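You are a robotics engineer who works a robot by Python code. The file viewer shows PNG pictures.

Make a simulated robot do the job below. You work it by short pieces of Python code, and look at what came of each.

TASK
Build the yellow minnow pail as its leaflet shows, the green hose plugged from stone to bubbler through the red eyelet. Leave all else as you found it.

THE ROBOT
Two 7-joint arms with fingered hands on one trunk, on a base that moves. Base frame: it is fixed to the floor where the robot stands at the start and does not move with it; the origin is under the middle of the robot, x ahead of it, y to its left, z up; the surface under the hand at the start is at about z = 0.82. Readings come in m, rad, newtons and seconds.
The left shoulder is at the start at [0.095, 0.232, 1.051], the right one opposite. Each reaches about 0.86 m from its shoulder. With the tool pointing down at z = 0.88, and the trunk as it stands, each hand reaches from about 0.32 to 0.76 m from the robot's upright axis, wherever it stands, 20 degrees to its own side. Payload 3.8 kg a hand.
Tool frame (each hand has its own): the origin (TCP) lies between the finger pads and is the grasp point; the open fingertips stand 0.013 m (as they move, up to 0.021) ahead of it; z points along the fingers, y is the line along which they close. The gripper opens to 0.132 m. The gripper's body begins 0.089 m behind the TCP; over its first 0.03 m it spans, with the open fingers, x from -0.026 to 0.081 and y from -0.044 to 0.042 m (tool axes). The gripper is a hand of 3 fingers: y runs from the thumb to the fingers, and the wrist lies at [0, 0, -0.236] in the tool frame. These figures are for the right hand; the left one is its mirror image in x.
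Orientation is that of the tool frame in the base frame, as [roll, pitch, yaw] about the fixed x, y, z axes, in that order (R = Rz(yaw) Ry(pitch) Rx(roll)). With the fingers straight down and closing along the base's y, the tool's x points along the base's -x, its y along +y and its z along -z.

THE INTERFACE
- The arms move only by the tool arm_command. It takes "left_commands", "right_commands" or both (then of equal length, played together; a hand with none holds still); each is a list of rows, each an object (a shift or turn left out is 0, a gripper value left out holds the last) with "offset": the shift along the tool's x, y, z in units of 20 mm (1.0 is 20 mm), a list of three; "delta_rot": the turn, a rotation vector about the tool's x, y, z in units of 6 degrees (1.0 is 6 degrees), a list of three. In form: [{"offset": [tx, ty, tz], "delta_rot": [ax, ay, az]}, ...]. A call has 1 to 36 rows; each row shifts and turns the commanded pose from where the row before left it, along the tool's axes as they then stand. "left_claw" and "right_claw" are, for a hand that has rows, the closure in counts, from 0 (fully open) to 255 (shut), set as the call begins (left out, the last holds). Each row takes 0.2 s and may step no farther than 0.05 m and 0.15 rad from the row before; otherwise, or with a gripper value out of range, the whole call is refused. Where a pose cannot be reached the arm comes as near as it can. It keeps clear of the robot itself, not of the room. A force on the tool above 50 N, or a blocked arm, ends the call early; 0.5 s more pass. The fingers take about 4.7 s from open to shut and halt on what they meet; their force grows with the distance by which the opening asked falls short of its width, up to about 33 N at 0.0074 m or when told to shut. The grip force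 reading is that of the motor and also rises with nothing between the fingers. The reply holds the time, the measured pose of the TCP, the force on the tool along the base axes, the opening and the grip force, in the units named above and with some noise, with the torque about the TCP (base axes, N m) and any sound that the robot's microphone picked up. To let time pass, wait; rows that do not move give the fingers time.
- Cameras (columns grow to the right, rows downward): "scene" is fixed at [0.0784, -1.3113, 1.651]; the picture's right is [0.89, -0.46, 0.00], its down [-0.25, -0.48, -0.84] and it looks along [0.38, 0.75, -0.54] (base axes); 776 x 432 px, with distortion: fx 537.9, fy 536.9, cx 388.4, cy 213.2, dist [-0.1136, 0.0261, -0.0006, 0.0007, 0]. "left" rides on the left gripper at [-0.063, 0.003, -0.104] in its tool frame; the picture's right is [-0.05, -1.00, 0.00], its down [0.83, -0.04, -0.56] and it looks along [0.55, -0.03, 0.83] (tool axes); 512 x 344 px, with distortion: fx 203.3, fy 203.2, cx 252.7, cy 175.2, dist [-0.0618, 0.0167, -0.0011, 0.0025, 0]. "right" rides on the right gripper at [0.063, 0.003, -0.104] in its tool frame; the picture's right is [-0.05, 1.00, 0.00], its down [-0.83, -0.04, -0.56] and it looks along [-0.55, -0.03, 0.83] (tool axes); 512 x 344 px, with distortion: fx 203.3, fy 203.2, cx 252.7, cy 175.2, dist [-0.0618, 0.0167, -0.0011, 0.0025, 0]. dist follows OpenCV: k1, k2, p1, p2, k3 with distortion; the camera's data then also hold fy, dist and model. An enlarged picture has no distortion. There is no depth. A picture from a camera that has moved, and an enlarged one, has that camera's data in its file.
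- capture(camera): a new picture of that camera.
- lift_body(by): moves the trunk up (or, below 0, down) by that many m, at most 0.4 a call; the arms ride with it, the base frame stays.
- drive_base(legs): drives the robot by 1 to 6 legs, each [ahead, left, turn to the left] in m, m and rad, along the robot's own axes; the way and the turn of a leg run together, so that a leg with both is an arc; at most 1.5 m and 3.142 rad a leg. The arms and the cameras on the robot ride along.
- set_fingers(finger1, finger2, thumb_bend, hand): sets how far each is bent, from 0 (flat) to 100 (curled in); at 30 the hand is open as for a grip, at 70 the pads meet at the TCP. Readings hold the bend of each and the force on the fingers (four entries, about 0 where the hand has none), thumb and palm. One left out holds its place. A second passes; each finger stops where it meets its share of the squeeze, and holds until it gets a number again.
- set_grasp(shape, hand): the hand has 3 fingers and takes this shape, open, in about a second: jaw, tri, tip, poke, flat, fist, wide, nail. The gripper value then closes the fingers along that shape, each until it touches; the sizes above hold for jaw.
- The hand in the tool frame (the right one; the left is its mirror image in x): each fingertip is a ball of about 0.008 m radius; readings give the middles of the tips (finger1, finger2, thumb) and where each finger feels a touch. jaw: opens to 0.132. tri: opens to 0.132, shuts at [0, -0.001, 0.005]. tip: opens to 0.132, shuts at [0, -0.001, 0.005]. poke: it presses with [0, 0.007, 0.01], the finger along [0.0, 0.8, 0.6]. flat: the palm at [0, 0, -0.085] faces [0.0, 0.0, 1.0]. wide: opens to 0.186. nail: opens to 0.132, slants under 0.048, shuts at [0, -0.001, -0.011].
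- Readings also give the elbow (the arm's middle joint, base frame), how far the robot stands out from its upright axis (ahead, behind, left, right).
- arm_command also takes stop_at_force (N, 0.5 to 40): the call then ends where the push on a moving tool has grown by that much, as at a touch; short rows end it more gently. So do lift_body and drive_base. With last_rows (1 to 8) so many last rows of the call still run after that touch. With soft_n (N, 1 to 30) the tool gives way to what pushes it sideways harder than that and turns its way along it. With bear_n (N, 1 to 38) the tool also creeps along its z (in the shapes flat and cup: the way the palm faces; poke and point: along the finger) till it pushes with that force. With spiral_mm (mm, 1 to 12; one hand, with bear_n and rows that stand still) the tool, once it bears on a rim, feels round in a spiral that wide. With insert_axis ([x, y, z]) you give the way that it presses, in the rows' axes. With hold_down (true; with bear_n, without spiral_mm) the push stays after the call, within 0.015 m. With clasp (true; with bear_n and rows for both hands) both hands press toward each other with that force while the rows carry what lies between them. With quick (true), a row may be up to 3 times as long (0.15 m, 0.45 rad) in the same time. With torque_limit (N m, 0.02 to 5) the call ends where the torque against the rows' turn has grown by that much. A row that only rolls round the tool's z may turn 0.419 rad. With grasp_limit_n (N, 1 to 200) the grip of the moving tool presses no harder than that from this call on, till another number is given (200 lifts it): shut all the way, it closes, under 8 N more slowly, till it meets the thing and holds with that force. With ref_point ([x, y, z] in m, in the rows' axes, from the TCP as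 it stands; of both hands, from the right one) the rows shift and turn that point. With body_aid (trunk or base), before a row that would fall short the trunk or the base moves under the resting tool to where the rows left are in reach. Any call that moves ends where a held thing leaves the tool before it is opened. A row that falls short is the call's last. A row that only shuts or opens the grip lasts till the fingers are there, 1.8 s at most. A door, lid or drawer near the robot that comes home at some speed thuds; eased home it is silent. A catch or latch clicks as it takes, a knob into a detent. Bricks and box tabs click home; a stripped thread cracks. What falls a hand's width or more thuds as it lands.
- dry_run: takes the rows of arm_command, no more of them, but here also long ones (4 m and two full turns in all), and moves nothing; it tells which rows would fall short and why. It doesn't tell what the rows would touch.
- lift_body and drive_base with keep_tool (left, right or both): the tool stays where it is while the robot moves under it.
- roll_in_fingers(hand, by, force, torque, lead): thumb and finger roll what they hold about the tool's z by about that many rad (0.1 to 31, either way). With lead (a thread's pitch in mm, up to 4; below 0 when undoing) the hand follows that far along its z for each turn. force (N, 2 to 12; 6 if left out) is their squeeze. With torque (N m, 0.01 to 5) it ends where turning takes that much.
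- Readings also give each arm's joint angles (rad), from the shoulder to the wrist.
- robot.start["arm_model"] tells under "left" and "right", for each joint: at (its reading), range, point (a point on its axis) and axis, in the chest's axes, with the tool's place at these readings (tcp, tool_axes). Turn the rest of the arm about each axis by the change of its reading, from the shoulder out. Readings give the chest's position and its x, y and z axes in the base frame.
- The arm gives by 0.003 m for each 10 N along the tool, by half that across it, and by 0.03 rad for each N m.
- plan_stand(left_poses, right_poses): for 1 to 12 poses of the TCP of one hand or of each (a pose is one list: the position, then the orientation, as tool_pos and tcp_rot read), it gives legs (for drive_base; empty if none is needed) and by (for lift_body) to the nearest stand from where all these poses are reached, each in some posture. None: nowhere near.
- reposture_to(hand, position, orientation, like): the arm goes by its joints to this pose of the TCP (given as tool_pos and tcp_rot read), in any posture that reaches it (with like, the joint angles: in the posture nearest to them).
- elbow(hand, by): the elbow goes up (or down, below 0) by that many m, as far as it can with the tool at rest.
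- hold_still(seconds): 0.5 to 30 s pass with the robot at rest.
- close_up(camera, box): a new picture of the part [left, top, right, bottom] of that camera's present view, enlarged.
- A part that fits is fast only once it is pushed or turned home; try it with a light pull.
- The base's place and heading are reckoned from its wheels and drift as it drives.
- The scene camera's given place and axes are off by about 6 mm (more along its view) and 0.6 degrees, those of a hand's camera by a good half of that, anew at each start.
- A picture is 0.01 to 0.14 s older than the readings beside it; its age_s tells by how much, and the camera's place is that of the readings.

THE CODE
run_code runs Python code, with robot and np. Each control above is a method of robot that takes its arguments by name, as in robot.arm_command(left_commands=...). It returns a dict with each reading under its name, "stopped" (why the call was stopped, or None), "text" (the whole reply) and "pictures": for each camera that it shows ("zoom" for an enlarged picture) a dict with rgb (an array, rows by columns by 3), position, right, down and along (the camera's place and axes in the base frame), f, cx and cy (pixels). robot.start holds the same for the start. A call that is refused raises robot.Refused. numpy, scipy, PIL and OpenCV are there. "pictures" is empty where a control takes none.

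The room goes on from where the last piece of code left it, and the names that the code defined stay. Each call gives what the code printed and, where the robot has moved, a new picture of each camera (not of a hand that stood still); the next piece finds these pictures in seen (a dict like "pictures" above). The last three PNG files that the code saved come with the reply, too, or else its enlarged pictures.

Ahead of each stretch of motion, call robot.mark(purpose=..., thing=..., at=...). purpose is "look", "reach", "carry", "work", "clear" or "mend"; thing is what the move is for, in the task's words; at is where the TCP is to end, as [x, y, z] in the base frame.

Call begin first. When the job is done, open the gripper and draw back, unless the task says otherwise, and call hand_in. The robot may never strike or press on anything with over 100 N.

Request:
begin()

```text
The code runs in /workdir/runs/start0.
time: 0.0
left_tool_pos: [0.4389, 0.0101, 1.0911]
left_tcp_rot: [-3.141, -0.001, 3.141]
left_wrist_force: [-0.1, 0.1, -0.2]
left_wrist_torque: [0.0, -0.01, -0.03]
left_finger_gap: 0.132
left_finger_force: 0.0
left_shape: jaw
left_bend: [30.0, 30.0, 30.0]
left_finger forces: [0.0, 0.0, 0.0, 0.1, 0.1, 0.1]
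left_fingertips: [[-0.0127, 0.0742, 0.0052], [0.012, 0.0736, 0.005], [0.0003, -0.075, 0.0035]]
left_joint angles: [2.475, 0.754, -1.059, 1.497, -1.131, 1.984, -0.119]
left_elbow: [0.3808, 0.2727, 1.1948]
right_tool_pos: [0.3217, -0.3733, 1.0895]
right_tcp_rot: [-3.142, -0.002, -3.141]
right_wrist_force: [-0.6, 0.3, 0.3]
right_wrist_torque: [-0.02, 0.01, -0.04]
right_finger_gap: 0.1318
right_finger_force: 0.0
right_shape: jaw
right_bend: [30.0, 30.0, 30.0]
right_finger forces: [0.1, 0.1, 0.1, 0.1, 0.0, 0.1]
right_fingertips: [[0.012, 0.0741, 0.0052], [-0.0117, 0.0743, 0.0048], [0.0001, -0.0746, 0.0046]]
right_joint angles: [1.227, 2.264, -0.122, 1.934, 2.367, -1.888, -1.009]
right_elbow: [0.0758, -0.5061, 1.2111]
trunk travel left (down, up): [-0.337, 0.144]
robot x, y, heading: [-0.0044, -0.0018, -0.002]
stands out: [0.527, 0.28, 0.343, 0.584]
chest position: [0.0484, 0.0002, 1.038]
chest axes: [[0.8656, 0.0, -0.5008], [0.0, 1.0, 0.0], [0.5008, 0.0, 0.8656]]
at 0 s; pictures: scene, right, left
```

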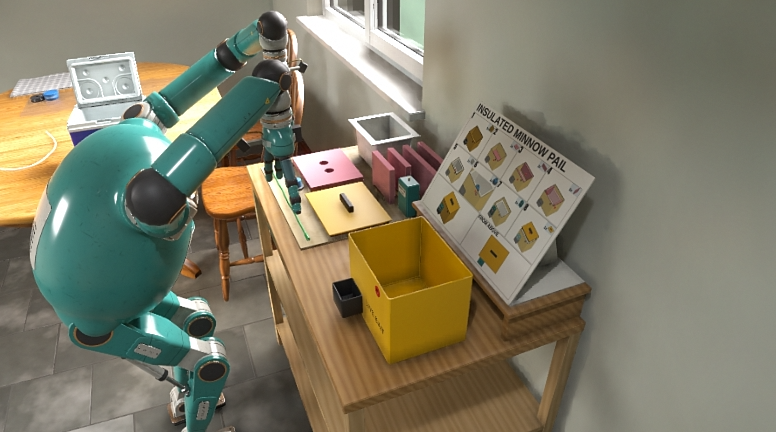

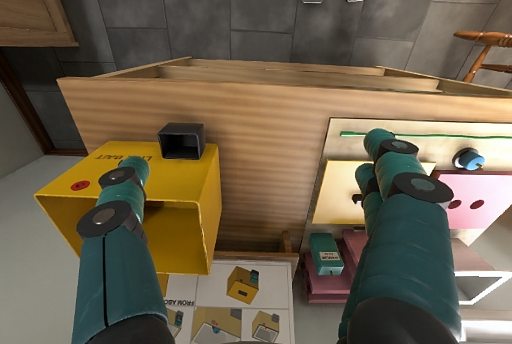

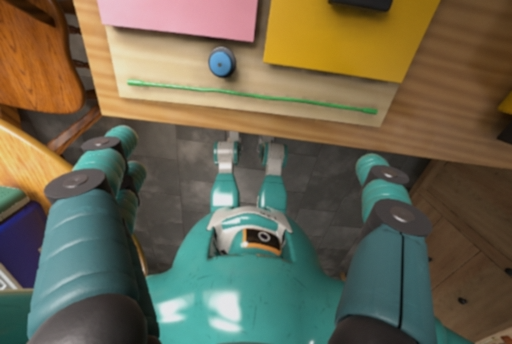

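```python
from PIL import Image
import json
def save(p,name):
    Image.fromarray(p['rgb']).save(name)
r=robot.close_up(camera='scene',box=[410,90,610,310])
p=r['pictures']['zoom']; print({k:(v if k!='rgb' else v.shape) for k,v in p.items()})
save(p,'leaf.png')
r=robot.close_up(camera='scene',box=[250,100,460,260]); save(r['pictures']['zoom'],'parts.png')
r=robot.close_up(camera='scene',box=[310,200,510,380]); save(r['pictures']['zoom'],'pail.png')
print(robot.start.keys())
print(robot.start['arm_model'])
```

```text
{'position': array([ 0.0784, -1.3113,  1.651 ]), 'right': array([ 0.8889, -0.4581,  0.    ]), 'down': array([-0.2485, -0.4823, -0.84  ]), 'along': array([ 0.3848,  0.7467, -0.5425]), 'f': 1039.0, 'cx': 147.8, 'cy': 244.2, 'age_s': 0.025, 'rgb': (436, 776, 3)}
dict_keys(['stopped', 'text', 'time', 'left_tool_pos', 'left_tcp_rot', 'left_wrist_force', 'left_wrist_torque', 'left_finger_gap', 'left_finger_force', 'left_shape', 'left_bend', 'left_finger forces', 'left_fingertips', 'left_joint angles', 'left_elbow', 'right_tool_pos', 'right_tcp_rot', 'right_wrist_force', 'right_wrist_torque', 'right_finger_gap', 'right_finger_force', 'right_shape', 'right_bend', 'right_finger forces', 'right_fingertips', 'right_joint angles', 'right_elbow', 'trunk travel left (down, up)', 'robot x, y, heading', 'stands out', 'chest position', 'chest axes', 'pictures', 'arm_model'])
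{'left': {'at': [2.47453, 0.75485, -1.05854, 1.49802, -1.13115, 1.98514, -0.11886], 'range': [[-1.15192, 2.96706], [-0.40143, 2.56563], [-2.56563, 2.56563], [0.03491, 2.51327], [-2.86234, 2.86234], [-2.00713, 2.00713], [-3.00197, 3.00197]], 'point': [[0.02, 0.1739, 0.0], [0.0326, 0.2321, 0.0348], [0.0864, 0.2526, 0.1126], [0.2074, 0.2728, 0.3042], [0.2139, 0.1945, 0.3656], [0.1922, 0.0106, 0.4472], [0.2198, 0.0105, 0.3996]], 'axis': [[0.0, -0.9553, -0.2955], [-0.7856, -0.1829, 0.5911], [-0.5558, -0.2111, -0.804], [0.818, -0.3112, -0.4838], [0.1073, 0.9088, -0.4032], [0.8596, 0.119, 0.497], [-0.5006, 0.0002, 0.8657]], 'slides': [False, False, False, False, False, False, False], 'tcp': [0.3105, 0.0105, 0.2426], 'tool_axes': [[-0.8657, -0.0005, -0.5006], [-0.0003, 1.0, -0.0004], [0.5006, -0.0002, -0.8657]]}, 'right': {'at': [1.22679, 2.26422, -0.122, 1.934, 2.36684, -1.88775, -1.00932], 'range': [[-1.15192, 2.96706], [-0.40143, 2.56563], [-2.56563, 2.56563], [0.03491, 2.51327], [-2.86234, 2.86234], [-2.00713, 2.00713], [-3.00197, 3.00197]], 'point': [[0.02, -0.1739, 0.0], [0.0392, -0.2389, 0.0129], [0.0043, -0.3206, 0.0513], [-0.0641, -0.5045, 0.1665], [-0.018, -0.4774, 0.2506], [0.0912, -0.375, 0.3867], [0.1188, -0.375, 0.3391]], 'axis': [[0.0, -0.9553, 0.2955], [-0.3372, -0.2782, -0.8994], [-0.3609, -0.8441, 0.3965], [-0.822, 0.4888, 0.2924], [0.5401, 0.5059, 0.6726], [0.4609, -0.8465, 0.2666], [0.5008, 0.0, -0.8655]], 'slides': [False, False, False, False, False, False, False], 'tcp': [0.2096, -0.375, 0.1822], 'tool_axes': [[-0.8655, 0.0001, -0.5008], [0.0, 1.0, 0.0001], [0.5008, 0.0, -0.8655]]}}
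at 0 s; pictures: leaf.png, parts.png, pail.png
```

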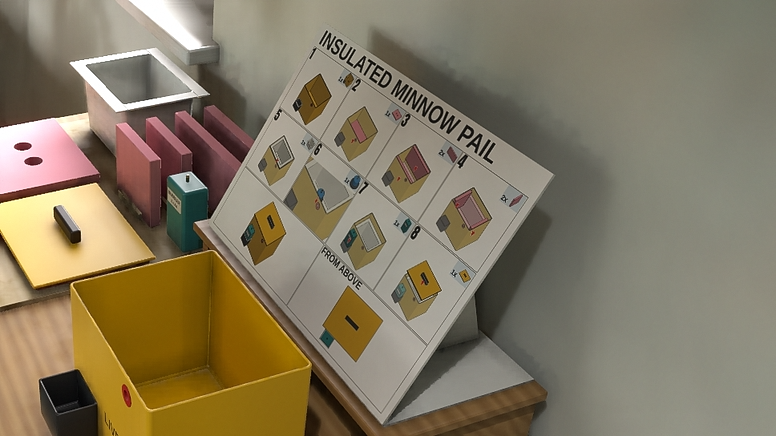

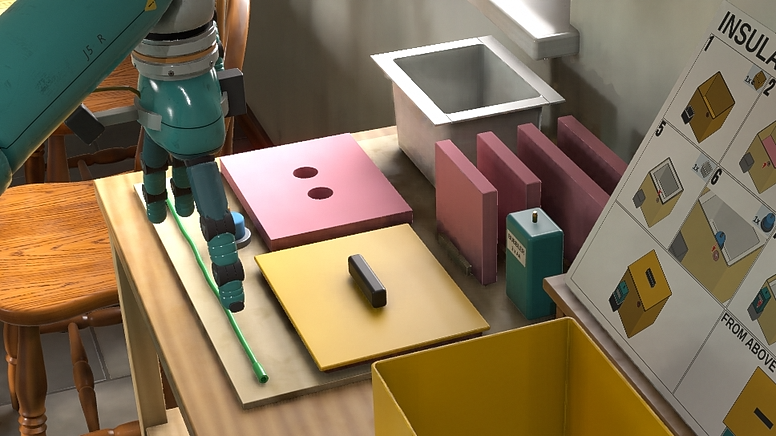

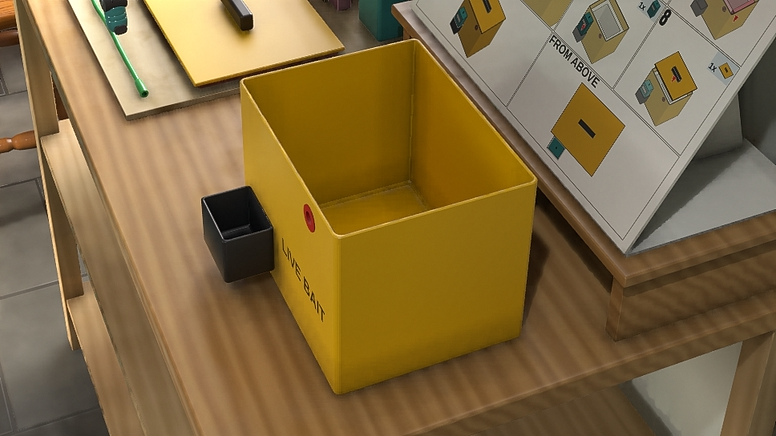

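```python
import cv2
def zoom(cam,box,name=None):
    r=robot.close_up(camera=cam,box=box)
    p=r['pictures']['zoom']
    if name: save(p,name)
    return p
z1=zoom('scene',[430,110,559,182],'l1.png')
z2=zoom('scene',[420,150,549,222],'l2.png')
z3=zoom('scene',[470,160,599,232],'l3.png')
for z in (z1,z2,z3): print(z['f'],z['cx'],z['cy'],z['right'],z['along'],z['rgb'].shape)
```

```text
3173.2 -245.6 619.7 [ 0.8889 -0.4581  0.    ] [ 0.3848  0.7467 -0.5425] (436, 776, 3)
3192.3 -187.7 381.3 [ 0.8889 -0.4581  0.    ] [ 0.3848  0.7467 -0.5425] (436, 776, 3)
3150.0 -479.4 320.3 [ 0.8889 -0.4581  0.    ] [ 0.3848  0.7467 -0.5425] (436, 776, 3)
at 0 s; pictures: l1.png, l2.png, l3.png
```

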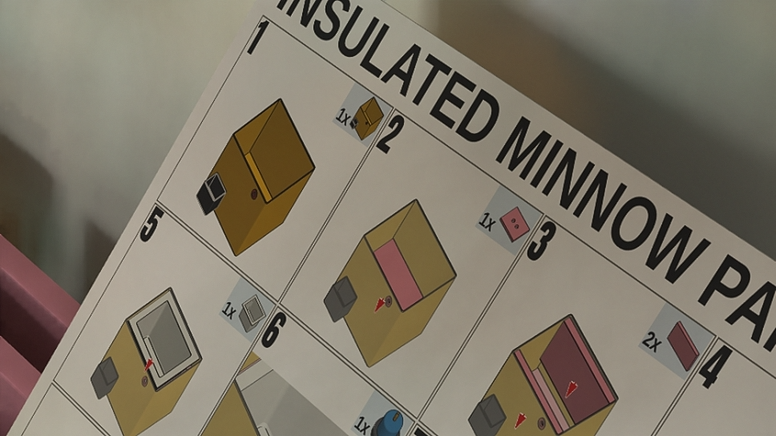

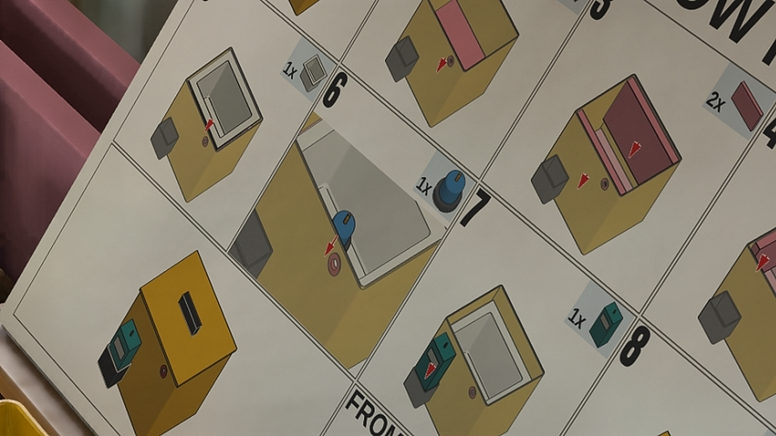

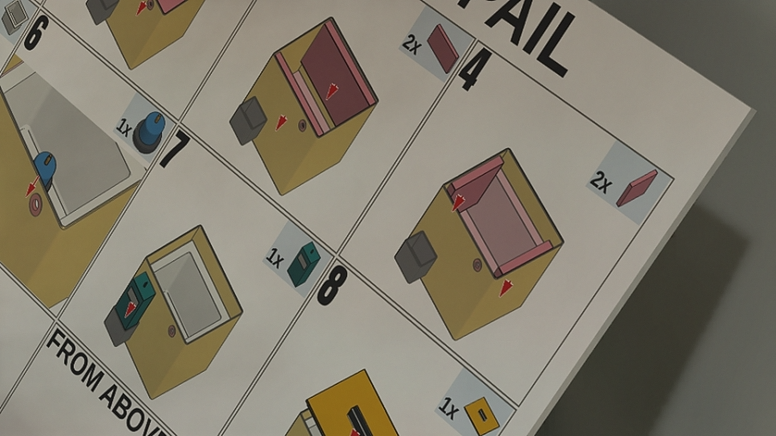

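```python
def mosaic(cam,x0,y0,x1,y1,F=3200.):
    # returns undistorted mosaic in normalized coords
    w,h=(129,72) if cam=='scene' else (85,57)
    tiles=[]
    xs=np.arange(x0,x1,w*0.85); ys=np.arange(y0,y1,h*0.85)
    W,H=(776,432) if cam=='scene' else (512,344)
    for y in ys:
        for x in xs:
            xx=min(x,W-w); yy=min(y,H-h)
            tiles.append(zoom(cam,[int(xx),int(yy),int(xx)+w,int(yy)+h]))
    umin=min(-t['cx']/t['f'] for t in tiles); umax=max((t['rgb'].shape[1]-t['cx'])/t['f'] for t in tiles)
    vmin=min(-t['cy']/t['f'] for t in tiles); vmax=max((t['rgb'].shape[0]-t['cy'])/t['f'] for t in tiles)
    Wm=int((umax-umin)*F); Hm=int((vmax-vmin)*F)
    out=np.zeros((Hm,Wm,3),np.uint8)
    cx=-umin*F; cy=-vmin*F
    for t in tiles:
        s=F/t['f']
        M=np.array([[s,0,cx-s*t['cx']],[0,s,cy-s*t['cy']]])
        im=cv2.warpAffine(t['rgb'],M,(Wm,Hm),flags=cv2.INTER_LINEAR)
        m=cv2.warpAffine(np.full(t['rgb'].shape[:2],255,np.uint8),M,(Wm,Hm),flags=cv2.INTER_LINEAR)==255
        out[m]=im[m]
    p=dict(tiles[0]); p.update(rgb=out,f=F,cx=cx,cy=cy)
    return p
SM=mosaic('scene',235,90,600,375)
print(SM['rgb'].shape,SM['cx'],SM['cy'])
save(SM,'sm.png')
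```

```text
(1979, 2847, 3) 945.0097592713076 769.5052283432999
at 0 s; pictures: none, as the robot has not moved
```

View /workdir/runs/start0/sm.png

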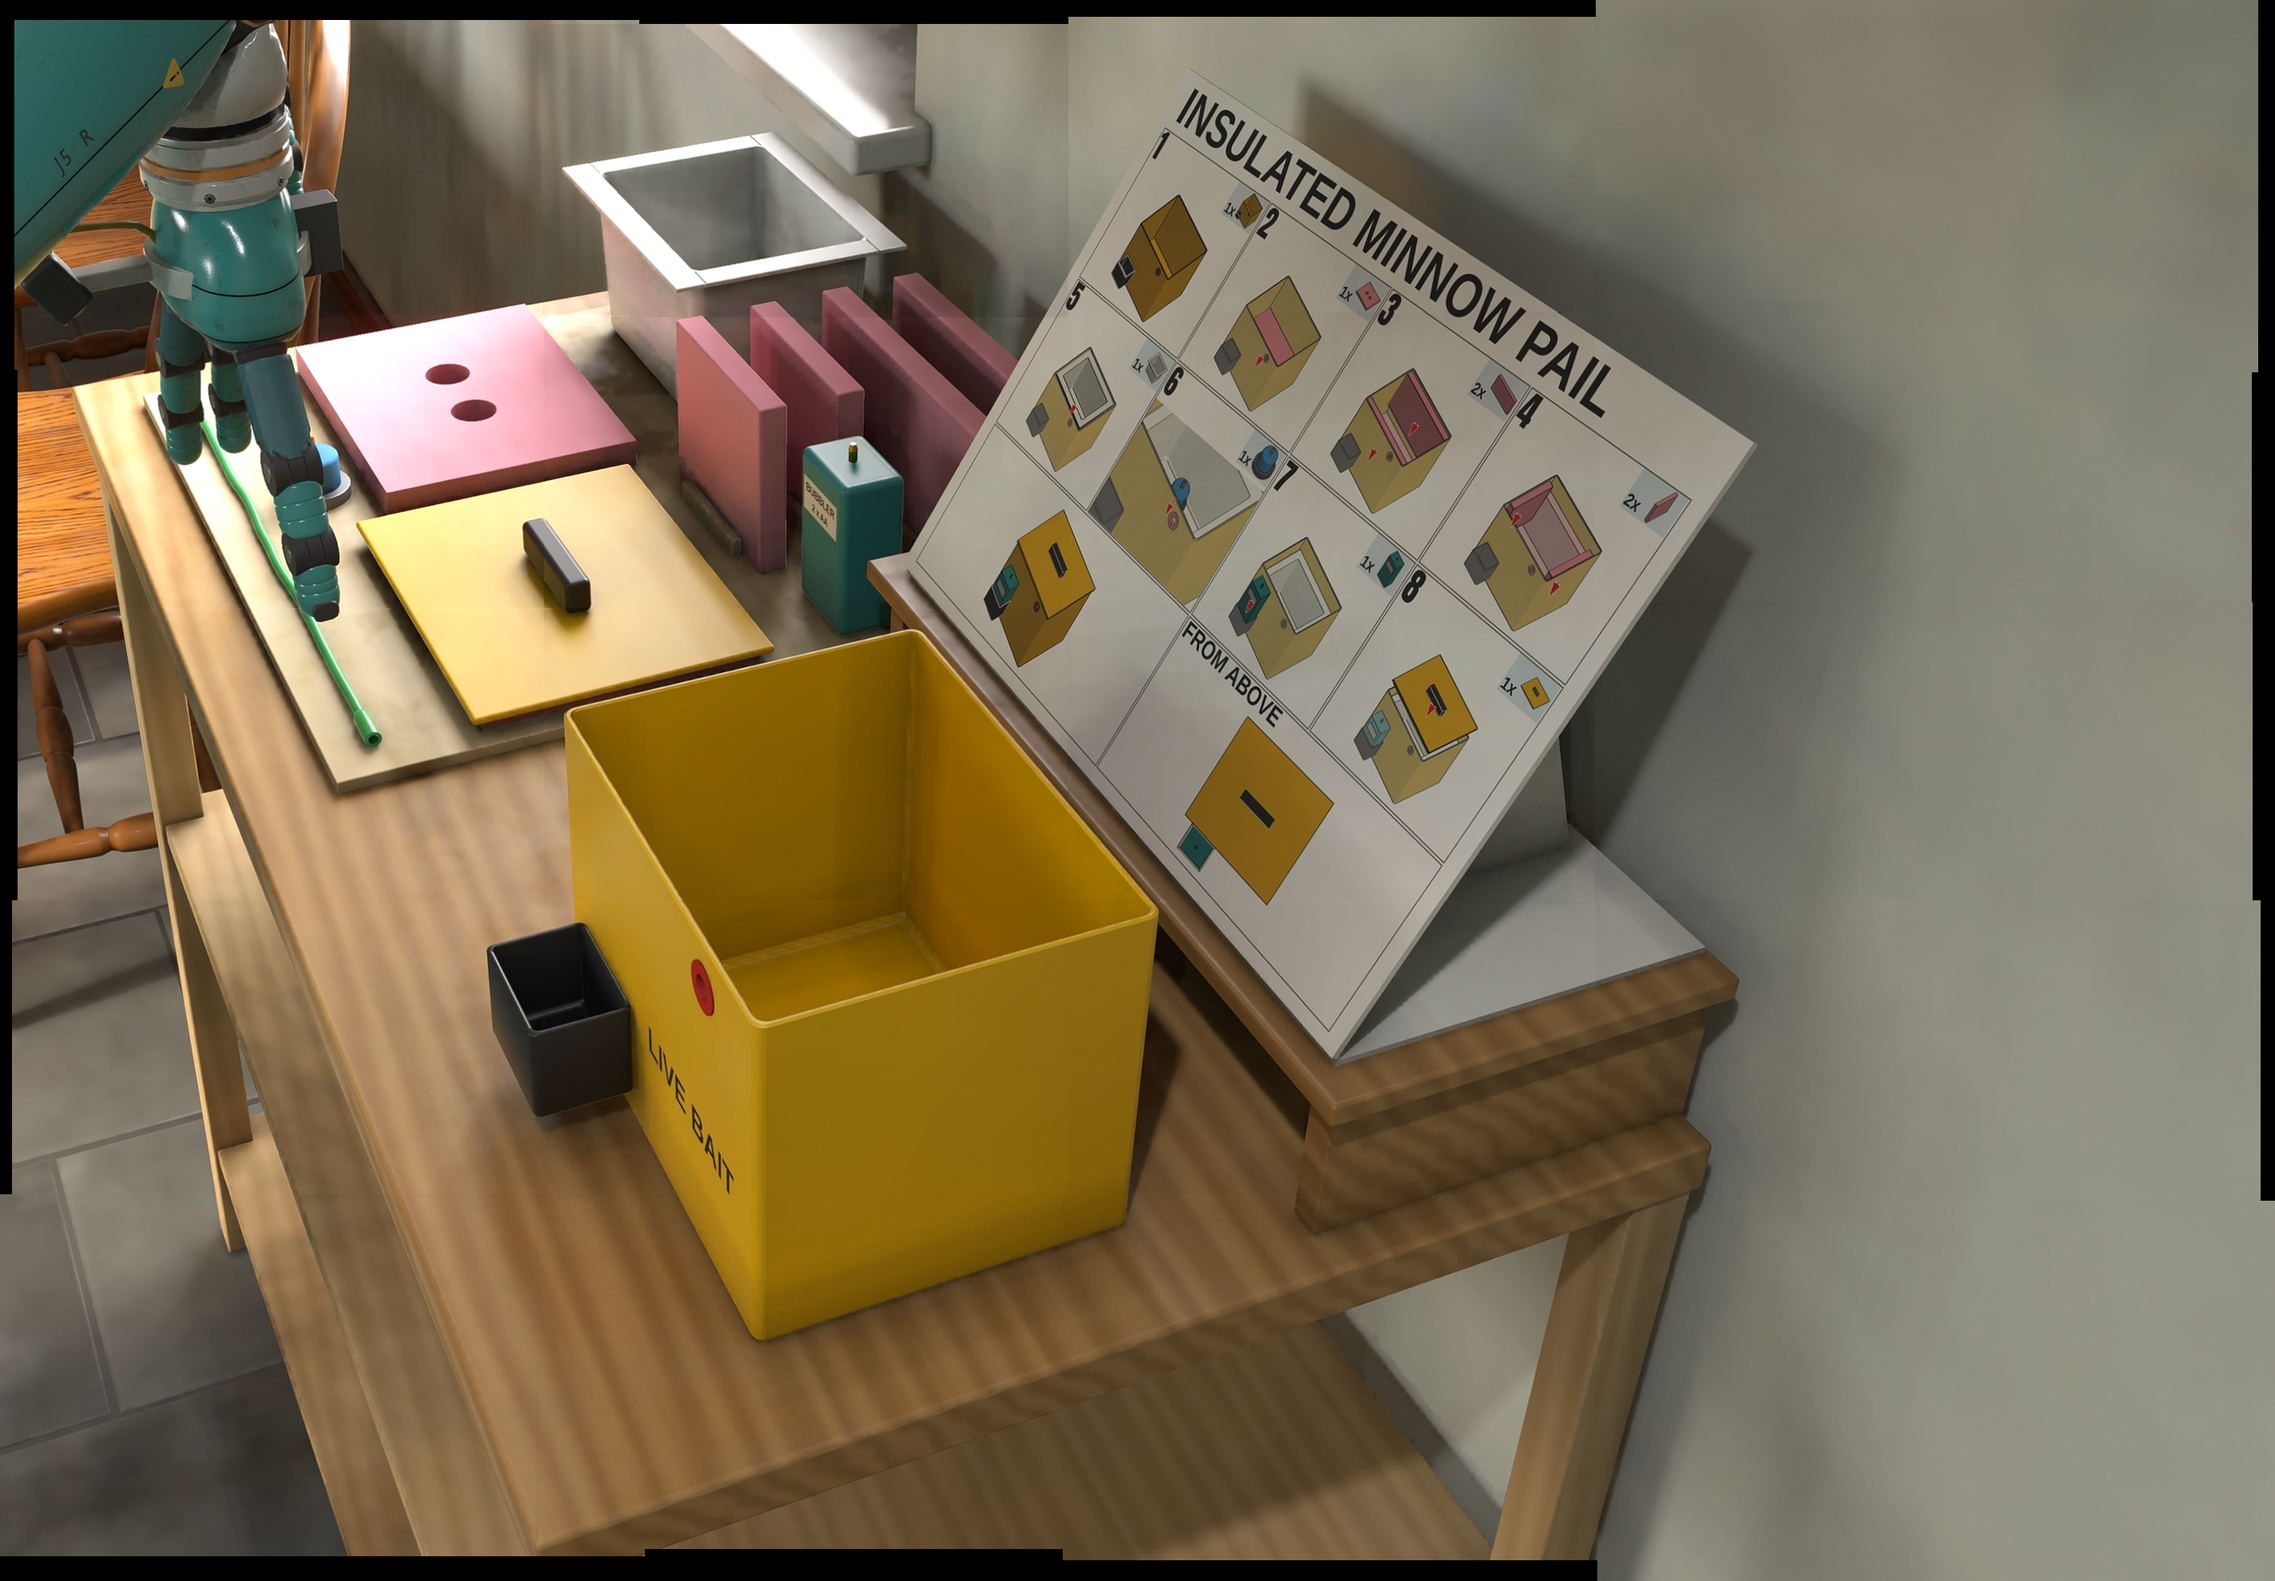

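```python
RM=mosaic('right',0,0,512,344,F=1000.)
LM=mosaic('left',0,0,512,200,F=1000.)
print(RM['rgb'].shape,RM['cx'],RM['cy'],LM['rgb'].shape,LM['cx'],LM['cy'])
save(RM,'rm.png'); save(LM,'lm.png')
k=2847/2296
src=np.float32([[1200,68],[1771,447],[1345,1068],[917,572]])*k
dst=np.float32([[0,0],[1800,0],[1800,1300],[0,1300]])
Image.fromarray(cv2.warpPerspective(SM['rgb'],cv2.getPerspectiveTransform(src,dst),(1800,1300),flags=cv2.INTER_CUBIC)).save('leafr.png')
for p in (RM,LM): print({k:v for k,v in p.items() if k!='rgb'})
```

```text
(1809, 2674, 3) 1334.3467845955406 917.56624141315 (1321, 2673, 3) 1334.3467845955406 917.56624141315
{'position': array([ 0.2586, -0.3719,  1.1927]), 'right': array([ 5.260e-02,  9.986e-01, -5.000e-04]), 'down': array([ 0.8313, -0.0436,  0.5542]), 'along': array([ 0.5534, -0.0295, -0.8324]), 'f': 1000.0, 'cx': 1334.3467845955406, 'cy': 917.56624141315, 'age_s': 0.034}
{'position': array([0.5015, 0.0138, 1.1947]), 'right': array([ 0.0532, -0.9986,  0.002 ]), 'down': array([-0.8296, -0.0431,  0.5566]), 'along': array([-0.5557, -0.0312, -0.8308]), 'f': 1000.0, 'cx': 1334.3467845955406, 'cy': 917.56624141315, 'age_s': 0.044}
at 0 s; pictures: leafr.png
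```

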